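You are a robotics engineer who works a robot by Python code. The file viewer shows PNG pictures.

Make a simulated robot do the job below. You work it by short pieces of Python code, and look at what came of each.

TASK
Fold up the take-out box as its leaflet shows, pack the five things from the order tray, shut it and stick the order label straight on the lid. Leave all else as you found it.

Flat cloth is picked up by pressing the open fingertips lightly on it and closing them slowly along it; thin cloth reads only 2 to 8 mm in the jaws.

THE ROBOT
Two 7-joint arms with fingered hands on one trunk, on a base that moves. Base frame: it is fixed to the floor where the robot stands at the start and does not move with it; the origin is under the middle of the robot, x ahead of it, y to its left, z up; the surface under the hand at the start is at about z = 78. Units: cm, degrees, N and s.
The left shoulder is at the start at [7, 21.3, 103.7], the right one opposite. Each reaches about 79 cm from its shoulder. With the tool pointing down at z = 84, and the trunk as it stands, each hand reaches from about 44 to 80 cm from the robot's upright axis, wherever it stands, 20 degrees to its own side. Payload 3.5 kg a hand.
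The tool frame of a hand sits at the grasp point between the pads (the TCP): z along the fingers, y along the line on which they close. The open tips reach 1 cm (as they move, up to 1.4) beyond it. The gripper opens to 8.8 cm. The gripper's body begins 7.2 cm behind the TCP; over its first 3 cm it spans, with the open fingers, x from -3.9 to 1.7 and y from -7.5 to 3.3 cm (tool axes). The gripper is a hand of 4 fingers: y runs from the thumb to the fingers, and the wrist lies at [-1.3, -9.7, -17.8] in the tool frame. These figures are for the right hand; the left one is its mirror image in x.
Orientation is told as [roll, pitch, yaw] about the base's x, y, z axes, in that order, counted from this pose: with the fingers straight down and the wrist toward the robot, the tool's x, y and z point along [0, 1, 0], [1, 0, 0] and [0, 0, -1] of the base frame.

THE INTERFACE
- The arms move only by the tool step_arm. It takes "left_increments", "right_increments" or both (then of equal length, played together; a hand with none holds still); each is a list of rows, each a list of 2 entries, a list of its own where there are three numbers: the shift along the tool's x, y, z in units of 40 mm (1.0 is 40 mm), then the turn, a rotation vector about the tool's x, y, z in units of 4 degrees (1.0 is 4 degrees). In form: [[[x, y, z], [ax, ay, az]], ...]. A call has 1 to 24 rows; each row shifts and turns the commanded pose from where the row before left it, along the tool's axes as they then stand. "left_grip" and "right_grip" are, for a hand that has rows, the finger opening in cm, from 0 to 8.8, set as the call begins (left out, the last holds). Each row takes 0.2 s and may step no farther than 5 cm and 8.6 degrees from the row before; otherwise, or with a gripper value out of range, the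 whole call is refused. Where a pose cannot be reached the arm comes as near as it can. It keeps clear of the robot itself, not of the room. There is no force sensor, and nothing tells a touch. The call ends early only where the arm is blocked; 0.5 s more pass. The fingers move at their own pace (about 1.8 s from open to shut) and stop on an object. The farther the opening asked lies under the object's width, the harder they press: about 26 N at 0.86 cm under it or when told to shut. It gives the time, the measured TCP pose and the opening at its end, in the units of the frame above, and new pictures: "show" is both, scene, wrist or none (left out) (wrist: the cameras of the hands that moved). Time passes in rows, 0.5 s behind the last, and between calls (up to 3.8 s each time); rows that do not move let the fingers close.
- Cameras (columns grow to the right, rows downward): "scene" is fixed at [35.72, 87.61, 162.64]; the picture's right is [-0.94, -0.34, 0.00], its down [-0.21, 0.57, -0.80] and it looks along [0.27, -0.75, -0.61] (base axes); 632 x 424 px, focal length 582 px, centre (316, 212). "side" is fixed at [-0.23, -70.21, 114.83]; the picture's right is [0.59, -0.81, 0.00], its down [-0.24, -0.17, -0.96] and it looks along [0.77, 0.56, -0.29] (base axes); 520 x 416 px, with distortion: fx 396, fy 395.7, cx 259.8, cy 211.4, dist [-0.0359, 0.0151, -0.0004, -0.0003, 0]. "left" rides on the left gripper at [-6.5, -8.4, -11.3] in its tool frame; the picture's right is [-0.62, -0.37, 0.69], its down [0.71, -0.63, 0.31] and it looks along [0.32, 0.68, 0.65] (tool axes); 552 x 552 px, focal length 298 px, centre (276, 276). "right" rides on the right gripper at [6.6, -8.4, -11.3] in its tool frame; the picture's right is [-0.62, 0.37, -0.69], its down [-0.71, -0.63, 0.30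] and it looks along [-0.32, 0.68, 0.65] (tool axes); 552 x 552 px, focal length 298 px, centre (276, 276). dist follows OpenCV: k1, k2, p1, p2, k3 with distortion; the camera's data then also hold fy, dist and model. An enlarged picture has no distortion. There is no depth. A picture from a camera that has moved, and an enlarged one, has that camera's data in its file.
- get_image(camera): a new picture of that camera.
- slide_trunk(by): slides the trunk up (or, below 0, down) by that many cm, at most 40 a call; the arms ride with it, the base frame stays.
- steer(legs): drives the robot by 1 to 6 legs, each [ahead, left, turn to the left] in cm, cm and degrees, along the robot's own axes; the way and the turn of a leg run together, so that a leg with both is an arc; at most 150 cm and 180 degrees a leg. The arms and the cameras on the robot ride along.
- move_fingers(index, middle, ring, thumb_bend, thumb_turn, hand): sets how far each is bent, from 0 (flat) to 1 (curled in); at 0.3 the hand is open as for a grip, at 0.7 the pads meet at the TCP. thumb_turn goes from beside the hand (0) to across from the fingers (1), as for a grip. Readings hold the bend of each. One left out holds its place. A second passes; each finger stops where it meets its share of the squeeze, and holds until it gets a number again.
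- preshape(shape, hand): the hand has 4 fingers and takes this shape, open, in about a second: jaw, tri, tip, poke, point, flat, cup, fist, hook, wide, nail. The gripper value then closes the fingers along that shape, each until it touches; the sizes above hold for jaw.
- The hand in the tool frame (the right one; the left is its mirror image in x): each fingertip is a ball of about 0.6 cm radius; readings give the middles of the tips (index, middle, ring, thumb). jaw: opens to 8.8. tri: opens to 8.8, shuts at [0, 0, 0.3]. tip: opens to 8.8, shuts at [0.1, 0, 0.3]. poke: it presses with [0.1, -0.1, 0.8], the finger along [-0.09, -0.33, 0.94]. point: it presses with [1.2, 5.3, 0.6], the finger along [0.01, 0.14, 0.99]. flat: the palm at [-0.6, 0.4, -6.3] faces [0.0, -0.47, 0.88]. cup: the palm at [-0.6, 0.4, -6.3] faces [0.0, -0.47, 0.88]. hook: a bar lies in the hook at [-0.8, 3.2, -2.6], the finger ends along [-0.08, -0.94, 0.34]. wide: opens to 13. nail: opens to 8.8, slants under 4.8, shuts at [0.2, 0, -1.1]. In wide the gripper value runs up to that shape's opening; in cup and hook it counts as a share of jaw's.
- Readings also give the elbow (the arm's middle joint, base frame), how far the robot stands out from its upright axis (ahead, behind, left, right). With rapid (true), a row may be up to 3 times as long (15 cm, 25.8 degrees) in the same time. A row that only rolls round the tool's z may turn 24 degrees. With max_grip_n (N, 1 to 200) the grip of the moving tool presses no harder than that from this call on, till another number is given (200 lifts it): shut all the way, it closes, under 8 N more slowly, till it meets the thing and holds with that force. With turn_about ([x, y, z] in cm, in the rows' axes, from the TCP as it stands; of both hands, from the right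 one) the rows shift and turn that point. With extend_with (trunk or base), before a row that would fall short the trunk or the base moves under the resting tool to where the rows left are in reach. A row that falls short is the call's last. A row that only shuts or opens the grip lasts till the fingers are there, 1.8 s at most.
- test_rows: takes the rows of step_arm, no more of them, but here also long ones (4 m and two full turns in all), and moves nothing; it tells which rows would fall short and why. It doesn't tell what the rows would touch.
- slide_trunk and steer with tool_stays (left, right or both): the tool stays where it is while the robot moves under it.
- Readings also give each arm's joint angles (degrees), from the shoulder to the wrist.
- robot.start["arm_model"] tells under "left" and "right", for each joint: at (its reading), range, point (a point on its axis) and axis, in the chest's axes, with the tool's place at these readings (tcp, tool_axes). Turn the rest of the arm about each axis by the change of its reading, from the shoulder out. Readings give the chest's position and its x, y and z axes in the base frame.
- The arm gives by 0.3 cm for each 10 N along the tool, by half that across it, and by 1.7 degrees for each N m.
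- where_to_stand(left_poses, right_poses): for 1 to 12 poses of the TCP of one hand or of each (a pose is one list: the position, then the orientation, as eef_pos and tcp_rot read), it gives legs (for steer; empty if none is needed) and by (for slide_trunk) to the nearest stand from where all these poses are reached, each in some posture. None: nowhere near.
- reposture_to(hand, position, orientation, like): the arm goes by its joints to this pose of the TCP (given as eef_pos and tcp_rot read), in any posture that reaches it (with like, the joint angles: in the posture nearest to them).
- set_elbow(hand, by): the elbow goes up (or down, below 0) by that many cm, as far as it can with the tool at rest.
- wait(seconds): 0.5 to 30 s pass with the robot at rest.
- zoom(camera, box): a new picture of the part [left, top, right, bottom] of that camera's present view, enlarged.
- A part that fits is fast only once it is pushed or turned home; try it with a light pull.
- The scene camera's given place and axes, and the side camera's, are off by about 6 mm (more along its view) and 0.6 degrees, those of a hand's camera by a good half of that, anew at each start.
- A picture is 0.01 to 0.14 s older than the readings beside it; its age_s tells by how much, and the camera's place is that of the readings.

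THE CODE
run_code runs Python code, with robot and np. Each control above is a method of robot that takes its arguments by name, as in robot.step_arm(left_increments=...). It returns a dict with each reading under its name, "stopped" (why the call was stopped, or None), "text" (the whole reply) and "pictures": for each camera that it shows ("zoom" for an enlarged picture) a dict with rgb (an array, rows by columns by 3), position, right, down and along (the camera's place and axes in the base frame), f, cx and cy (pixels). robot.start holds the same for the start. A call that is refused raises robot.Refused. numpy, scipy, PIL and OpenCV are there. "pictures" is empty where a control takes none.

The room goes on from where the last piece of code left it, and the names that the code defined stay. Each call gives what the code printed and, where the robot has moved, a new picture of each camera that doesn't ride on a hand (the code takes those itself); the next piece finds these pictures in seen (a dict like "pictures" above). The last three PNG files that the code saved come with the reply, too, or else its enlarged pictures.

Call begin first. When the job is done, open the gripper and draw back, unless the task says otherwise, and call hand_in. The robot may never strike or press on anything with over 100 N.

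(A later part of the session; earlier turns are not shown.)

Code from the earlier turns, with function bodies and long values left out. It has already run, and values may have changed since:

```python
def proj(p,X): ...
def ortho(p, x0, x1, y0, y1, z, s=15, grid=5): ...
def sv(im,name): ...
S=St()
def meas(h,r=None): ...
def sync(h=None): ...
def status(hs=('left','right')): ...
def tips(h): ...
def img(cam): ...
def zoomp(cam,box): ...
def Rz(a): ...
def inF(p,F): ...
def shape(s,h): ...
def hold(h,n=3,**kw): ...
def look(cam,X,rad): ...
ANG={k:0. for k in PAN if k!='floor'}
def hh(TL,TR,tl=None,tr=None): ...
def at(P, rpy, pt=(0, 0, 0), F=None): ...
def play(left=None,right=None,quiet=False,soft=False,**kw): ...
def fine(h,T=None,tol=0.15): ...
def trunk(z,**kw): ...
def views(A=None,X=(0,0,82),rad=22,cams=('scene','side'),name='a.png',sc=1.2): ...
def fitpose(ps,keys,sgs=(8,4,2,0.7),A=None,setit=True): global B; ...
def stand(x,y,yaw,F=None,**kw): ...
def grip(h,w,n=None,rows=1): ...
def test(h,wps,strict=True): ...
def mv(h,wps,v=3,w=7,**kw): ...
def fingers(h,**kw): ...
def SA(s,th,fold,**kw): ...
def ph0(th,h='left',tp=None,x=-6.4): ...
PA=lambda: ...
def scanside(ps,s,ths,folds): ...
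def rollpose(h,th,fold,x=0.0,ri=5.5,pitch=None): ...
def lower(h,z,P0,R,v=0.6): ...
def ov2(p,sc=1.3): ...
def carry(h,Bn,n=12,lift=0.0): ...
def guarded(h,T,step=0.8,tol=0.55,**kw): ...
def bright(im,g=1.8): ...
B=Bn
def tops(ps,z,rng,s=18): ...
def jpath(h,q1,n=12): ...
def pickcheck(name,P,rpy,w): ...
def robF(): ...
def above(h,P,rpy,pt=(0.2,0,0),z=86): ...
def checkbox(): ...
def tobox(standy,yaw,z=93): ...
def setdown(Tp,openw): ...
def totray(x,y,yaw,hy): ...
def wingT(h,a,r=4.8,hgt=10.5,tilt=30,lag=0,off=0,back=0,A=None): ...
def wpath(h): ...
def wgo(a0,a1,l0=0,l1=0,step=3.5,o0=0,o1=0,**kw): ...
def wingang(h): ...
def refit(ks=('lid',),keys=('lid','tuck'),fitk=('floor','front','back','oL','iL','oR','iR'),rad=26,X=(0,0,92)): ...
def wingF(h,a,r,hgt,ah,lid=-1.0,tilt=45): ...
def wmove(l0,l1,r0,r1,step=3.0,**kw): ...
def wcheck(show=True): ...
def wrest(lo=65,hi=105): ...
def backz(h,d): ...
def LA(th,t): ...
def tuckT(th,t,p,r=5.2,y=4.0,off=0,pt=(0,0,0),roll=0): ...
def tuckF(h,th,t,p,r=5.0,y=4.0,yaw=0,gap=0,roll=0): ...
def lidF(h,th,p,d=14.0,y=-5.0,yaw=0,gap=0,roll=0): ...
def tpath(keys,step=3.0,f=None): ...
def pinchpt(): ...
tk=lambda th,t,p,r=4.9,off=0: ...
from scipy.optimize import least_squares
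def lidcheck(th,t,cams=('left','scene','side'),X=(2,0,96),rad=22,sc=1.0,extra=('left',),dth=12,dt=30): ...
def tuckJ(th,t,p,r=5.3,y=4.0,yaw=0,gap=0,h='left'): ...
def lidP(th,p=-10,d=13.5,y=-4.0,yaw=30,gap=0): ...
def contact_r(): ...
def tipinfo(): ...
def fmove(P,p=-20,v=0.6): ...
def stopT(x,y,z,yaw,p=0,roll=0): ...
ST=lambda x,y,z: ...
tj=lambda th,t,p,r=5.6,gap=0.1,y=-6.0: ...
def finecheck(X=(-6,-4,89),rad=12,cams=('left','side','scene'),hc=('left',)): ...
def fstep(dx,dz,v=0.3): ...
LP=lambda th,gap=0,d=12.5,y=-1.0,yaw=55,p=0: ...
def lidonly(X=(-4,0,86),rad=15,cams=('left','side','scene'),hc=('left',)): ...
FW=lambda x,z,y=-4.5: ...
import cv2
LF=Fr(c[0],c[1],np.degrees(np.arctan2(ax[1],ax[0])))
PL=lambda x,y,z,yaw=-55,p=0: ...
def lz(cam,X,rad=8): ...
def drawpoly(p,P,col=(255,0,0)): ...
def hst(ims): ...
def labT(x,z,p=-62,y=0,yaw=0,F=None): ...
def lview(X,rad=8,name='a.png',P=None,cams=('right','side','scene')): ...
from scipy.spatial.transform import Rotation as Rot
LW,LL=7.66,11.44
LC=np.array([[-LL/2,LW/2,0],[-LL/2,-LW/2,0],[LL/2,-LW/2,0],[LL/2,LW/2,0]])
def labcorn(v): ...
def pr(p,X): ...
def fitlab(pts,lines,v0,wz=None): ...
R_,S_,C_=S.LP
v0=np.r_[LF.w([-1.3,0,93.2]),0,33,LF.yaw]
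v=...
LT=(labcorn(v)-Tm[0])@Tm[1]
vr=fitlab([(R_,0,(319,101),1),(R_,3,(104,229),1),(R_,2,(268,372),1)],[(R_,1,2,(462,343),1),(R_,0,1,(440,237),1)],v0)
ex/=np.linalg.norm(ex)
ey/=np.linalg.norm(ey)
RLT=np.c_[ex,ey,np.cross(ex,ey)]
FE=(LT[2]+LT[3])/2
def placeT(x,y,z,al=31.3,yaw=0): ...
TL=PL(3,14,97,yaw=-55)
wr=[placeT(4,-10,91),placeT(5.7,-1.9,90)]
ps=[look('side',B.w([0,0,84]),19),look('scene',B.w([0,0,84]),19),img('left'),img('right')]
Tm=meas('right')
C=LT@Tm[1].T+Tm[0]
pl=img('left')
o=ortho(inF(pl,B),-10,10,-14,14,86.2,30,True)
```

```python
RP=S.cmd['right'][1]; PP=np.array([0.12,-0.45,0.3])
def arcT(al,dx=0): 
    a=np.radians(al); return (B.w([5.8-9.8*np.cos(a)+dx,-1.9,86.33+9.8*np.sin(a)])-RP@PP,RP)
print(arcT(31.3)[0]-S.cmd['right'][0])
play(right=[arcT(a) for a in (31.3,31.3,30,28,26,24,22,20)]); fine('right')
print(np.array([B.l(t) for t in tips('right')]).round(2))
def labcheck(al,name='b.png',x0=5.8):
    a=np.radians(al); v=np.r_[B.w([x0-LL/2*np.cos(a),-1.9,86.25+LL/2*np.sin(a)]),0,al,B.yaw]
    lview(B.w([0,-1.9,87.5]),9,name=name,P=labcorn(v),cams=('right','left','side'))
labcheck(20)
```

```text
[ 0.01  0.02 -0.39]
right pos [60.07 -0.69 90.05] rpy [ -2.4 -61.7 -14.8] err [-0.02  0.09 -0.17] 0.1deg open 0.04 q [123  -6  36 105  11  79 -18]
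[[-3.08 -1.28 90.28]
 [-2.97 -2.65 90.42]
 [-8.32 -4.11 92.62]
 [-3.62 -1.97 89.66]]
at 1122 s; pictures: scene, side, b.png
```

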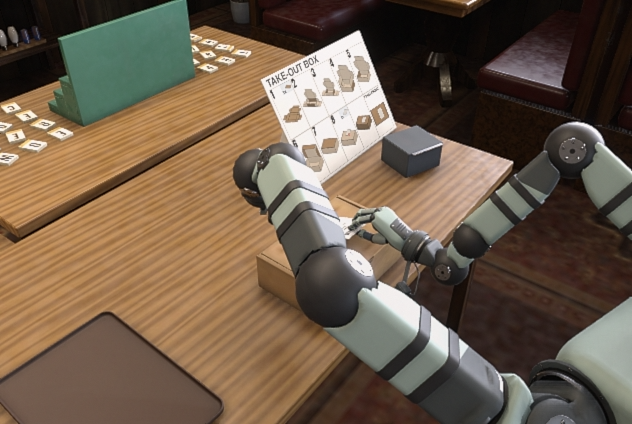

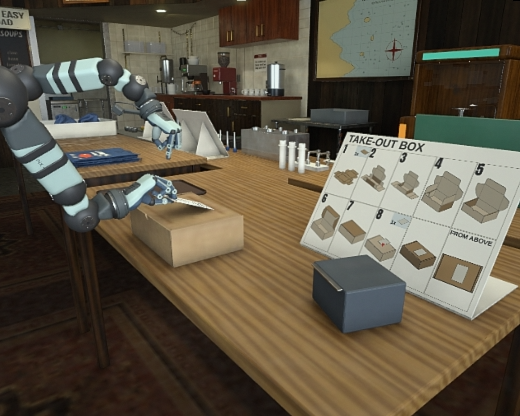

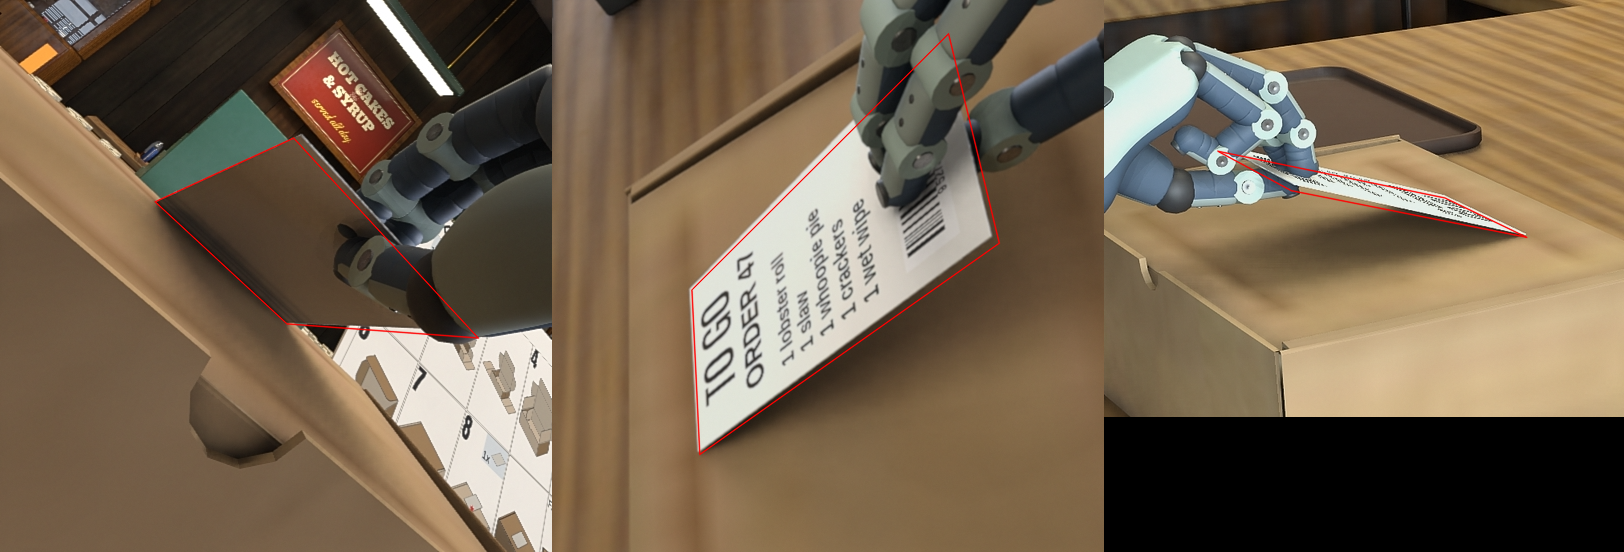

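```python
play(right=[arcT(a) for a in (18.5,17,15.5,14,12.5,11)]); fine('right')
print(np.array([B.l(t) for t in tips('right')]).round(2))
PKL=np.array(S.r['left_fingertips'][0]); print(PKL)
PL=lambda x,y,z,yaw=-60,p=0: at([x,y,z],(0,p,yaw),PKL)
wl=[PL(4.8,2,93),PL(4.7,-1.9,89),PL(4.7,-1.9,86.9)]
print(test('left',wl,False),[round(hh(T,S.cmd['right']),1) for T in wl])
mv('left',wl[:2],v=1.8); fine('left')
labcheck(11.3)
```

```text
right pos [59.74 -0.52 88.78] rpy [ -2.5 -61.8 -14.8] err [0.04 0.13 0.04] 0.1deg open 0.06 q [121  -7  34 104  11  80 -17]
[[-3.52 -1.19 88.82]
 [-3.41 -2.56 88.96]
 [-8.77 -4.01 91.15]
 [-4.   -1.84 88.16]]
[-0.23  0.1   0.31]
True [8.3, 5.8, 4.2]
left pos [68.06 -2.88 89.38] rpy [ -0.1  -0.1 -77.9] err [-0.02  0.19  0.07] 0.3deg open 0.0 q [116  11  51  49  34 -37 -70]
at 1127 s; pictures: scene, side, b.png
```

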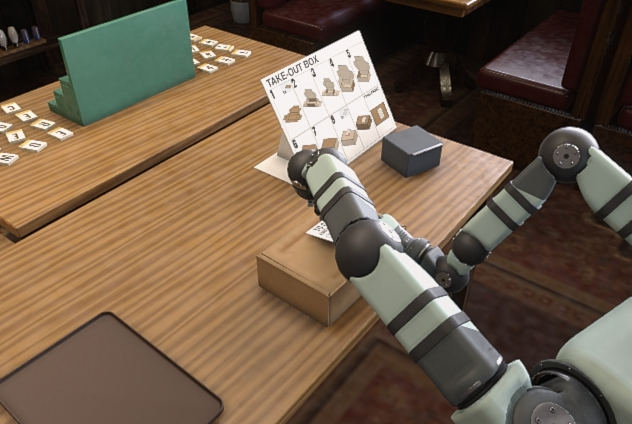

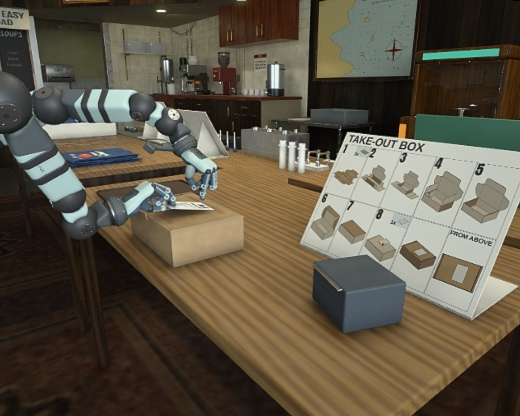

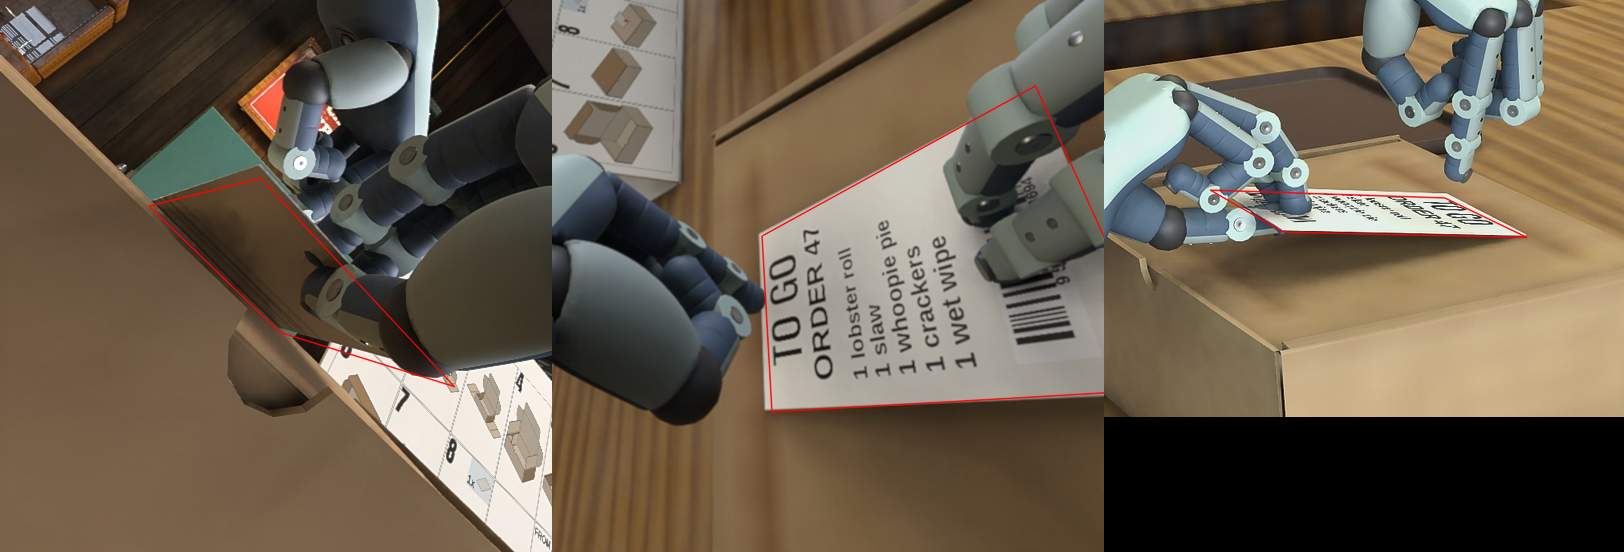

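```python
for z in (88.2,87.6,87.25,87.0):
    play(left=[PL(4.7,-1.9,z)]*2,quiet=True); print(z,B.l(tips('left')[0]).round(2),(meas('left')[0]-S.cmd['left'][0]).round(2),S.r['left_fingertips'][0])
fingers('right',index=0.5,middle=0.5)
print(np.array([B.l(t) for t in tips('right')]).round(2))
labcheck(11.3)
```

```text
88.2 [ 4.84 -1.83 88.08] [ 0.15  0.02 -0.12] [-0.23, 0.1, 0.31]
87.6 [ 4.78 -2.03 87.57] [ 0.03 -0.15 -0.03] [-0.23, 0.1, 0.31]
87.25 [ 4.74 -1.87 87.54] [ 0.01 -0.01  0.24] [-0.19, 0.08, 0.26]
87.0 [ 4.75 -1.89 87.54] [ 0.03 -0.11  0.42] [-0.19, 0.0, 0.19]
right [0.6, 0.53, 1.0, 0.68, 1.0] [[1.08, 1.77, 0.27], [-0.64, 2.26, 0.46], [-2.09, -0.28, -5.46], [-0.03, -0.91, 0.36]]
[[-2.8  -0.77 90.19]
 [-2.36 -2.47 90.57]
 [-8.75 -4.05 91.15]
 [-3.96 -1.95 87.81]]
at 1132 s; pictures: scene, side, b.png
```

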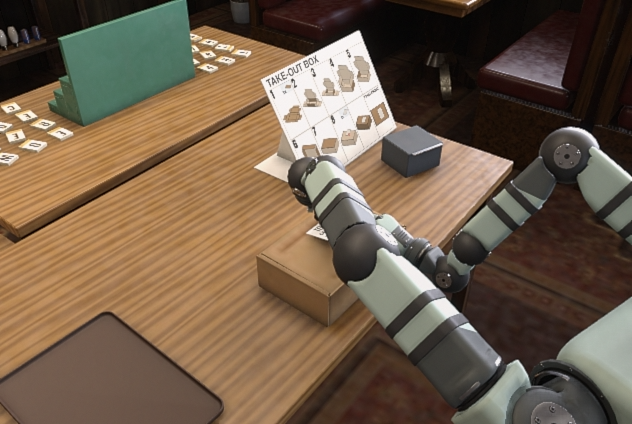

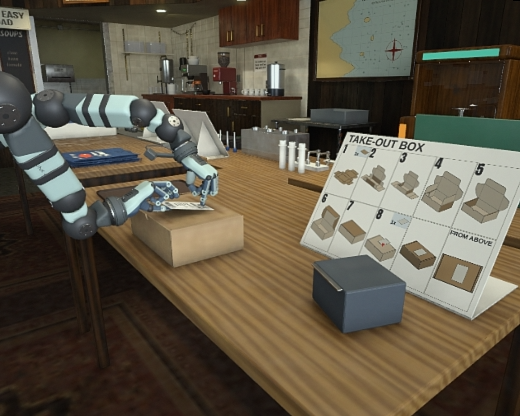

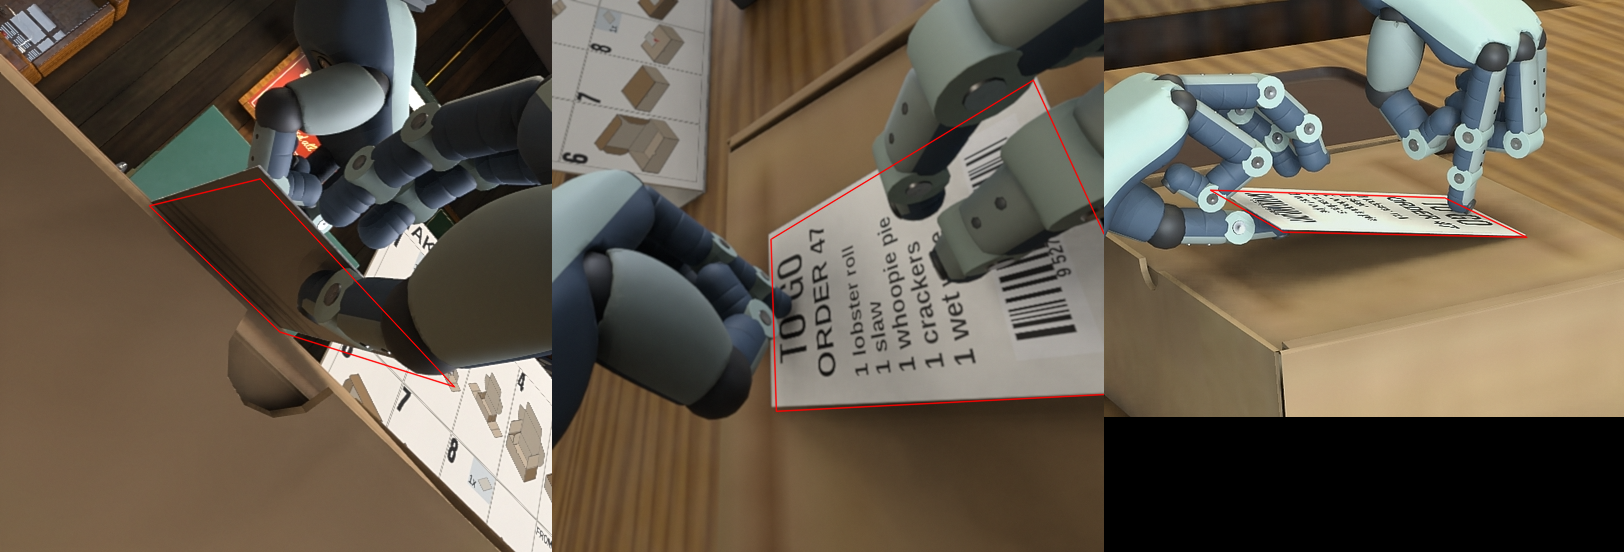

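```python
play(left=[PL(4.7,-1.9,87.13)]*2,quiet=True)
T=S.cmd['right']; d=B.w([-3.6,0,0])-B.w([0,0,0])
mv('right',[(T[0]+d,T[1])],v=0.3); hold('right',3)
print(B.l(tips('left')[0]).round(2),np.array([B.l(t) for t in tips('right')]).round(2))
labcheck(0)
```

```text
right pos [56.45  0.49 88.84] rpy [ -2.3 -61.8 -14.8] err [0.18 0.02 0.1 ] 0.1deg open 2.05 q [122  -3  38 113  12  86 -19]
[ 4.61 -1.53 87.26] [[ -5.84  -1.47  91.28]
 [ -5.87  -2.78  91.26]
 [-12.3   -4.14  91.32]
 [ -7.56  -2.04  88.24]]
at 1136 s; pictures: scene, side, b.png
```

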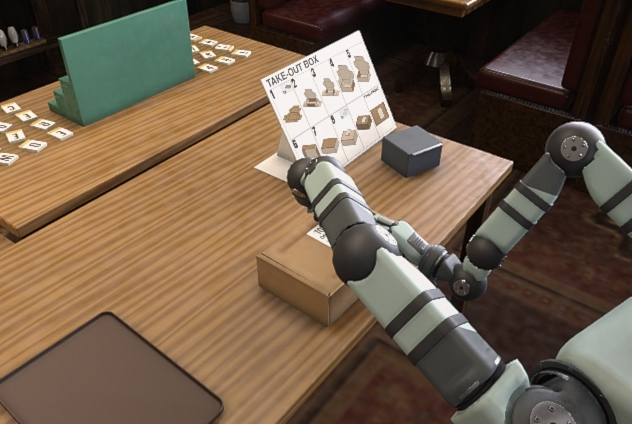

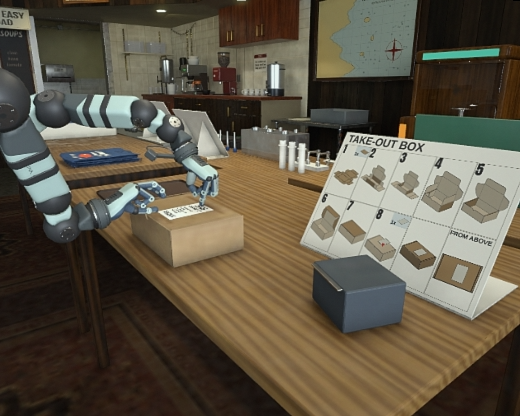

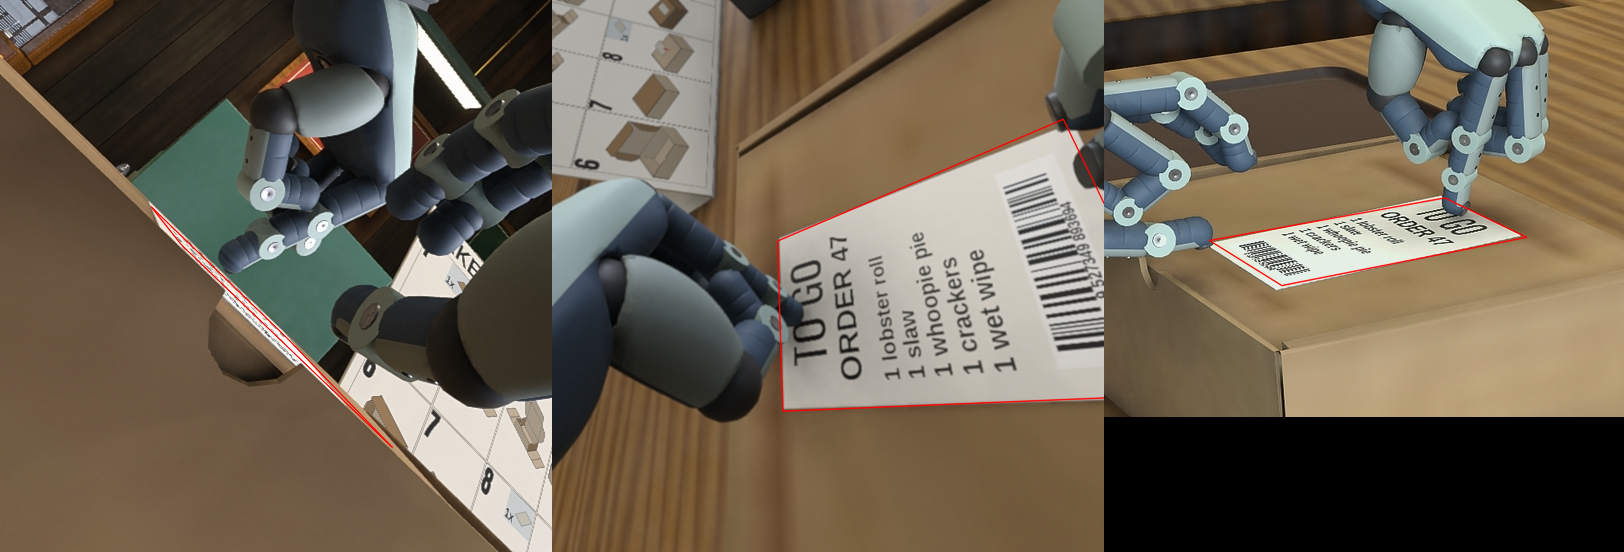

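```python
T=S.cmd['right']; d=B.w([-1.5,0,6])-B.w([0,0,0])
mv('right',[(T[0]+d,T[1])],v=1.5)
TR=at([-8,-22,100],(0,-40,-5)); print(test('right',[TR],False)); mv('right',[TR],v=2.5,w=5)
def dab(x,y,depth=0.38):
    zc=87.2+0.016*x
    mv('left',[PL(x,y,zc+1.2)],v=1.5,quiet=True); hold('left',1)
    e0=(meas('left')[0]-S.cmd['left'][0])[2]
    play(left=[PL(x,y,zc+0.5-e0),PL(x,y,zc-e0),PL(x,y,zc-depth-e0)]+[PL(x,y,zc-depth-e0)]*3,quiet=True)
    P=B.l(tips('left')[0]); e=(meas('left')[0]-S.cmd['left'][0])[2]-e0
    play(left=[PL(x,y,zc+0.3),PL(x,y,zc+1.2)],quiet=True)
    print((x,y),'tip',P.round(2),'give %.2f'%e)
play(left=[PL(4.7,-1.9,87.8),PL(4.7,-1.9,88.4)],quiet=True)
for x,y in ((0,-1.9),(-4.5,-1.9),(-4.5,0.9),(0,0.9),(4.7,0.9),(4.7,-4.7),(0,-4.7),(-4.5,-4.7)): dab(x,y)
mv('left',[PL(-2,0,92),PL(0,6,98)],v=2)
pl=img('left')
o=ortho(inF(pl,B),-10,10,-14,14,86.15,30,True); sv(np.array(o),'a.png')
```

```text
right pos [54.88  1.06 94.89] rpy [ -2.3 -61.8 -14.8] err [0.03 0.12 0.15] 0.1deg open 2.04 q [125   8  50 120  16  83 -28]
True
right pos [ 49.64 -18.19 100.19] rpy [  0.2 -40.1 -23.5] err [0.1  0.17 0.19] 0.3deg open 2.04 q [147  34  37 114  18  33 -33]
(0, -1.9) tip [-0.04 -1.54 87.02] give -0.01
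(-4.5, -1.9) tip [-4.27 -1.87 86.88] give 0.07
(-4.5, 0.9) tip [-4.37  1.05 87.01] give 0.11
(0, 0.9) tip [ 0.16  0.87 87.01] give 0.10
(4.7, 0.9) tip [ 4.93  0.88 87.17] give 0.18
(4.7, -4.7) tip [ 4.7  -4.8  87.26] give 0.24
(0, -4.7) tip [-0.01 -4.82 87.02] give 0.13
(-4.5, -4.7) tip [-4.5  -4.61 86.96] give 0.10
left pos [66.17  5.84 98.48] rpy [ -0.2  -0.2 -78.2] err [ 0.1  -0.06  0.17] 0.3deg open 0.0 q [131  26  57  67  48 -37 -75]
at 1177 s; pictures: scene, side, a.png
```

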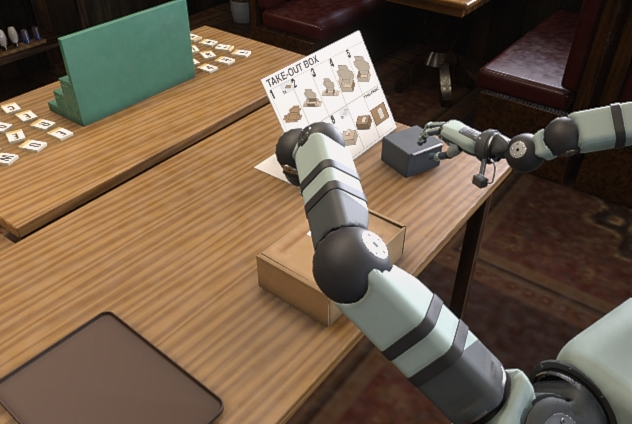

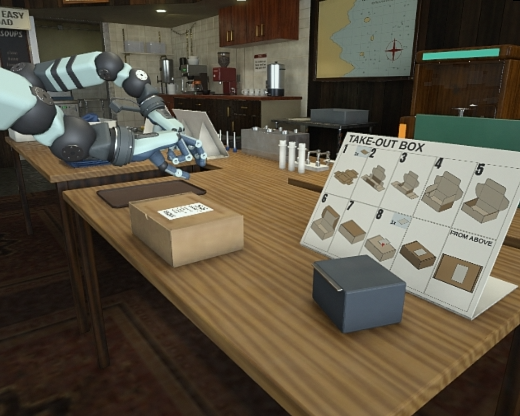

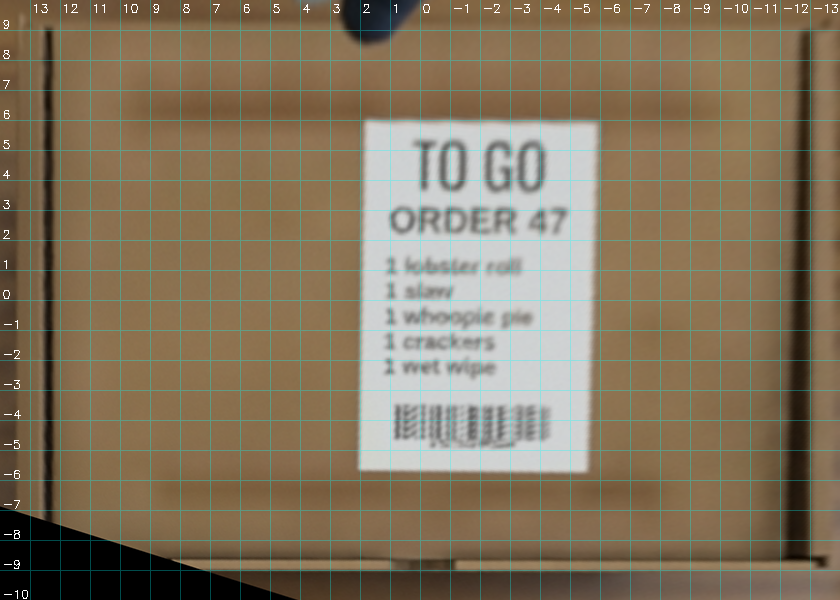

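```python
def dab2(x,y,want=0.4):
    zc=87.05+0.028*x
    mv('left',[PL(x,y,zc+1.2)],v=1.8,quiet=True); hold('left',1)
    e0=(meas('left')[0]-S.cmd['left'][0])[2]
    z=zc-0.35-e0
    play(left=[PL(x,y,zc+0.4-e0),PL(x,y,zc-e0),PL(x,y,z)],quiet=True)
    for i in range(3):
        e=(meas('left')[0]-S.cmd['left'][0])[2]-e0
        if e>=want-0.05: break
        z-=min(0.25,want-e+0.05); play(left=[PL(x,y,z)]*2,quiet=True)
    hold('left',3)
    P=B.l(tips('left')[0]); e=(meas('left')[0]-S.cmd['left'][0])[2]-e0
    play(left=[PL(x,y,zc+0.3),PL(x,y,zc+1.2)],quiet=True)
    print((x,y),'tip',P.round(2),'cmd %.2f give %.2f'%(z,e),S.r['left_fingertips'][0])
mv('left',[PL(0,-1.9,91)],v=2,quiet=True)
for x,y in ((0.1,-1.9),(-4.2,0.6),(4.4,0.6),(4.4,-4.4),(-4.2,-4.4)): dab2(x,y)
mv('left',[PL(-2,0,92),PL(0,6,98)],v=2)
pl=img('left')
o=ortho(inF(pl,B),-10,10,-14,14,86.15,30,True); sv(np.array(o),'a.png')
sv(zoomp('side',[115,165,255,275])['rgb'],'b.png')
```

```text
(0.1, -1.9) tip [ 0.18 -1.86 87.06] cmd 86.77 give 0.37 [-0.2, -0.05, 0.18]
(-4.2, 0.6) tip [-4.23  0.56 86.98] cmd 86.76 give 0.37 [-0.2, 0.02, 0.27]
(4.4, 0.6) tip [ 4.53  0.5  87.05] cmd 86.32 give 0.55 [-0.31, 0.22, 0.38]
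(4.4, -4.4) tip [ 4.47 -4.06 87.32] cmd 86.84 give 0.37 [-0.14, 0.07, 0.33]
(-4.2, -4.4) tip [-4.08 -4.35 87.06] cmd 86.49 give 0.49 [-0.2, 0.13, 0.37]
left pos [66.24  5.66 98.28] rpy [  0.1  -0.1 -78.3] err [ 0.17 -0.24 -0.03] 0.2deg open 0.0 q [130  27  59  67  49 -36 -76]
at 1206 s; pictures: scene, side, a.png, b.png
```

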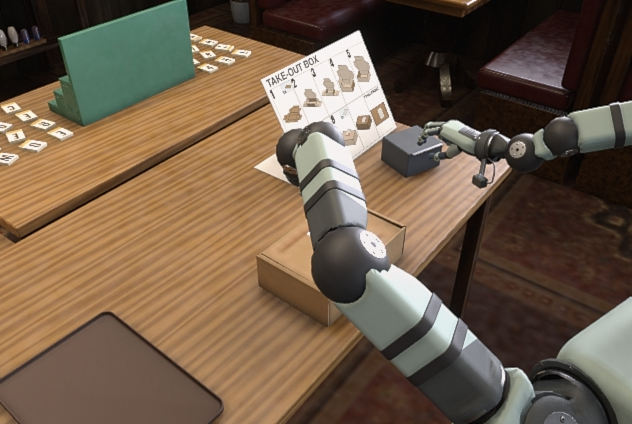

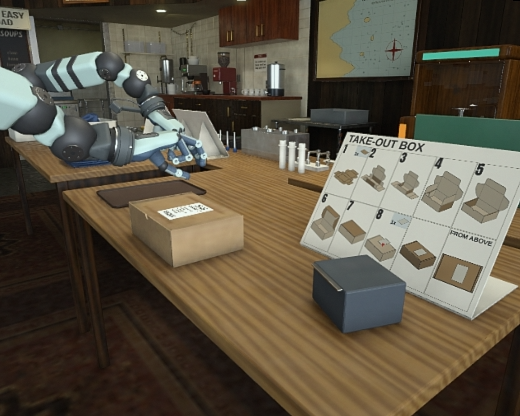

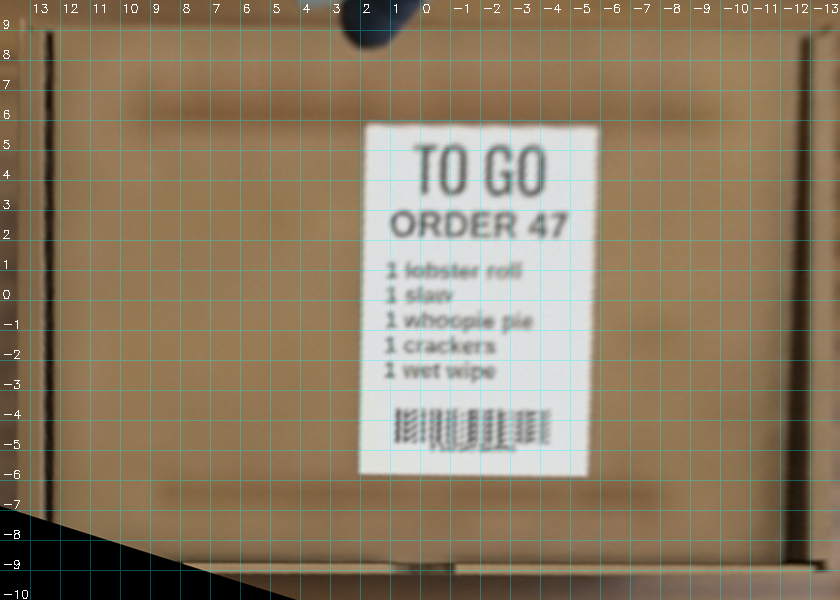

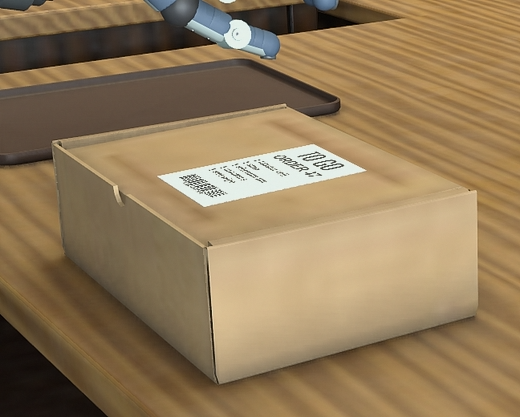

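```python
def labedges(p):
    o=np.array(ortho(inF(p,B),-10,10,-14,14,86.15,30,False)).astype(int)
    m=(o.min(2)>170).astype(np.uint8)
    n,lb,st,_=cv2.connectedComponentsWithStats(m); k=1+np.argmax(st[1:,4])
    (cx,cy),(w,h),a=cv2.minAreaRect(np.argwhere(lb==k)[:,::-1].astype(np.float32))
    g=o.mean(2); col=g[540:585,120:300].mean(1); fe=10-(540+np.argmin(col)+.5)/30
    return dict(x=round(10-(cy+.5)/30,2),y=round(14-(cx+.5)/30,2),size=(round(w/30,2),round(h/30,2)),ang=round(a,1),frontgap=round(fe,2))
print(labedges(pl))
x,y=-1.0,-1.9; zc=87.05
mv('left',[PL(x,y,zc+1.2)],v=1.8,quiet=True); hold('left',1)
e0=(meas('left')[0]-S.cmd['left'][0])[2]; z=zc-0.17-e0
play(left=[PL(x,y,zc+0.4-e0),PL(x,y,z),PL(x,y,z)],quiet=True); print(B.l(tips('left')[0]).round(2),(meas('left')[0]-S.cmd['left'][0])[2]-e0)
play(left=[PL(x+0.15*i,y,z) for i in range(1,9)],quiet=True); print(B.l(tips('left')[0]).round(2),(meas('left')[0]-S.cmd['left'][0])[2]-e0)
play(left=[PL(x+1.2,y,zc+0.4),PL(x+1.2,y,zc+1.3)],quiet=True)
mv('left',[PL(-2,0,92),PL(0,6,98)],v=2)
pl=img('left'); print(labedges(pl))
o=ortho(inF(pl,B),-10,10,-14,14,86.15,30,True); sv(np.array(o),'a.png')
```

```text
{'x': -0.03, 'y': -1.94, 'size': (7.69, 11.65), 'ang': 1.1, 'frontgap': np.float64(-9.48)}
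[-1.04 -1.74 87.12] 0.18999999999998352
[ 0.52 -1.83 87.12] 0.12999999999998124
left pos [66.17  5.87 98.51] rpy [  0.1  -0.1 -78.3] err [ 0.1  -0.03  0.2 ] 0.2deg open 0.0 q [130  27  59  67  50 -36 -76]
{'x': -0.13, 'y': -1.99, 'size': (7.73, 11.67), 'ang': 1.1, 'frontgap': np.float64(-9.48)}
at 1215 s; pictures: scene, side, a.png
```

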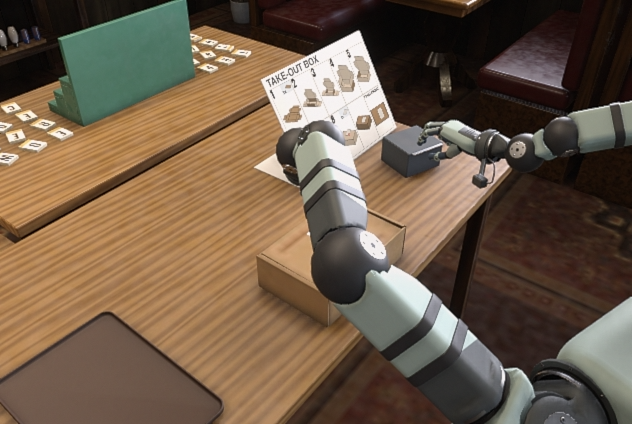

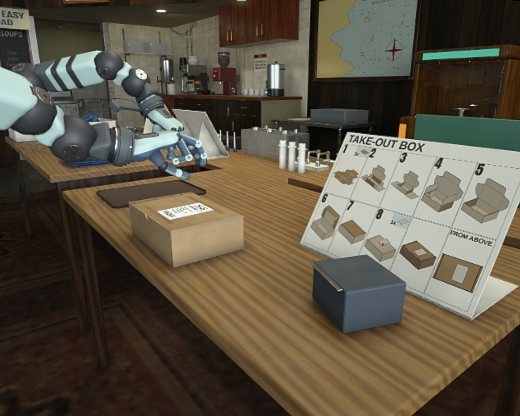

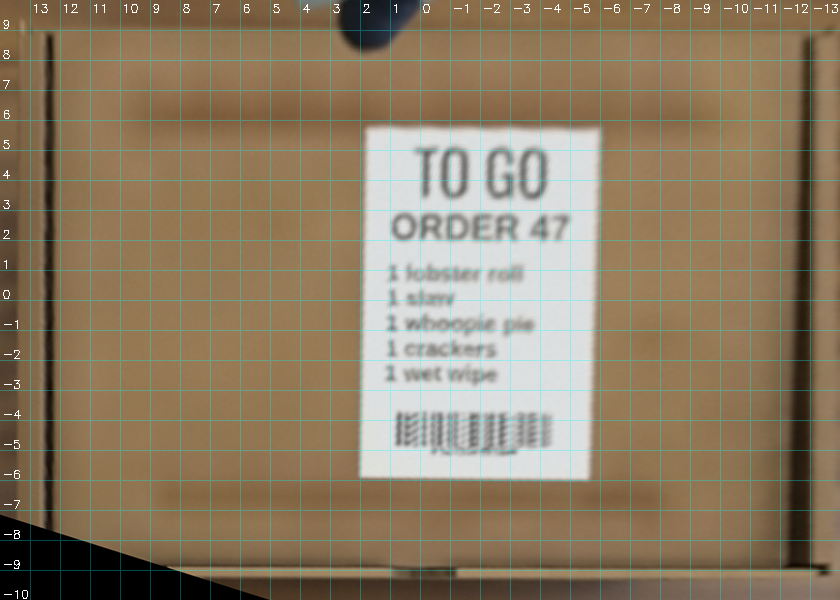

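```python
mv('left',[PL(-6,18,104,yaw=-35)],v=2.5)
trunk(106)
r=robot.steer(legs=[[-18,0,0]]); print(r['stopped']); sync()
shape('jaw','left'); shape('jaw','right'); grip('left',8.8); grip('right',8.8)
robot.wait(seconds=15)
status()
a=robot.get_image(camera='scene')['pictures']['scene']['rgb']; b=robot.get_image(camera='side')['pictures']['side']['rgb']
st=robot.start['pictures']
sv(np.vstack([hst([st['scene']['rgb'],st['side']['rgb']]),hst([a,b])]),'a.png')
sv(hst([zoomp('scene',[245,190,420,335])['rgb'],zoomp('side',[115,165,255,275])['rgb']]),'b.png')
```

```text
left pos [ 64.27  19.38 104.47] rpy [ -0.2  -0.3 -53.4] err [0.24 0.13 0.16] 0.4deg open 0.0 q [149  45  61  91  70 -24 -58]
chest [7.64, 28.66, 105.77] None []
None
left opening 8.46 [[-0.48, 4.62, 0.28], [0.94, 5.02, 0.23], [2.3, 4.98, 0.0], [-0.02, -5.03, 0.07]]
right opening 8.66 [[0.52, 4.94, 0.18], [-0.93, 5.05, 0.32], [-2.3, 5.03, -0.06], [-0.02, -5.0, 0.03]]
left pos [ 49.76  29.52 110.27] rpy [ -0.1  -0.3 -53.6] err [-14.57  10.19   0.08] 0.2deg open 8.46 q [149  45  61  91  70 -24 -59]
right pos [ 34.9   -7.99 106.05] rpy [  0.1 -40.2 -23.5] err [-14.8   10.05   0.13] 0.2deg open 8.66 q [146  35  37 114  19  33 -34]
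at 1240 s; pictures: scene, side, a.png, b.png
```

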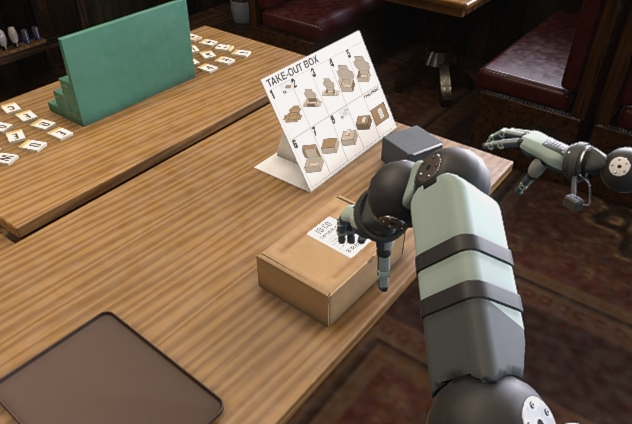

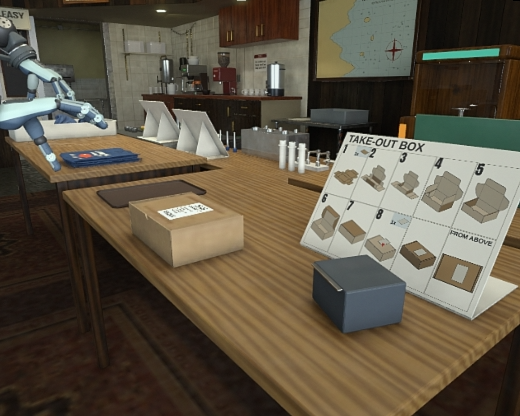

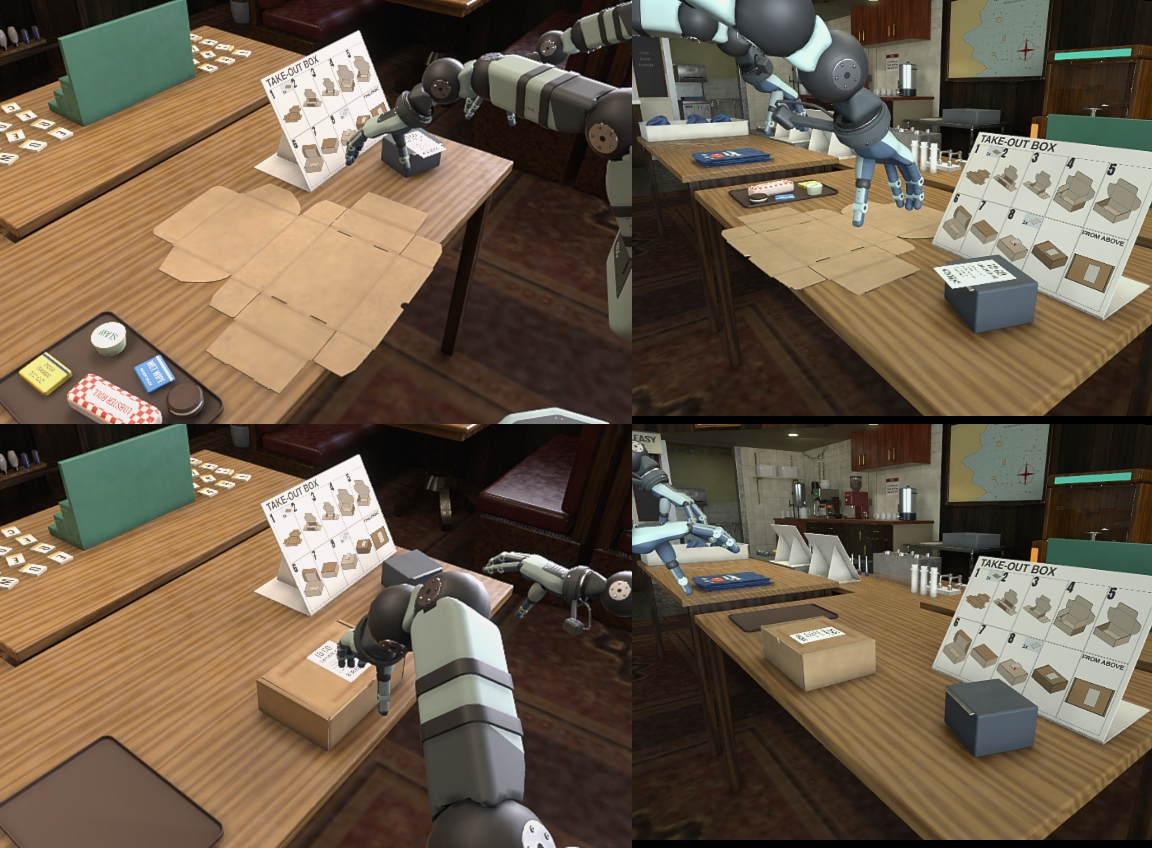

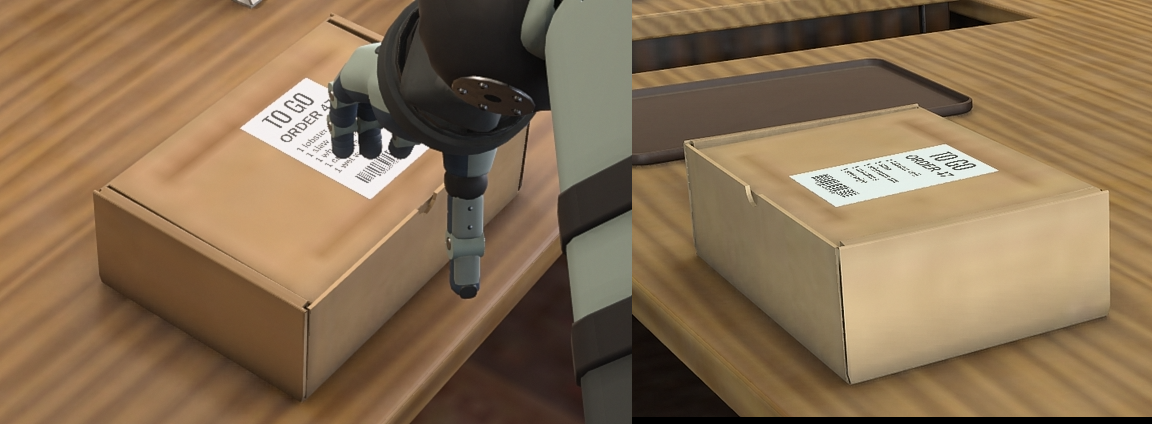

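Request:
hand_in()

```text
Handed in.
```

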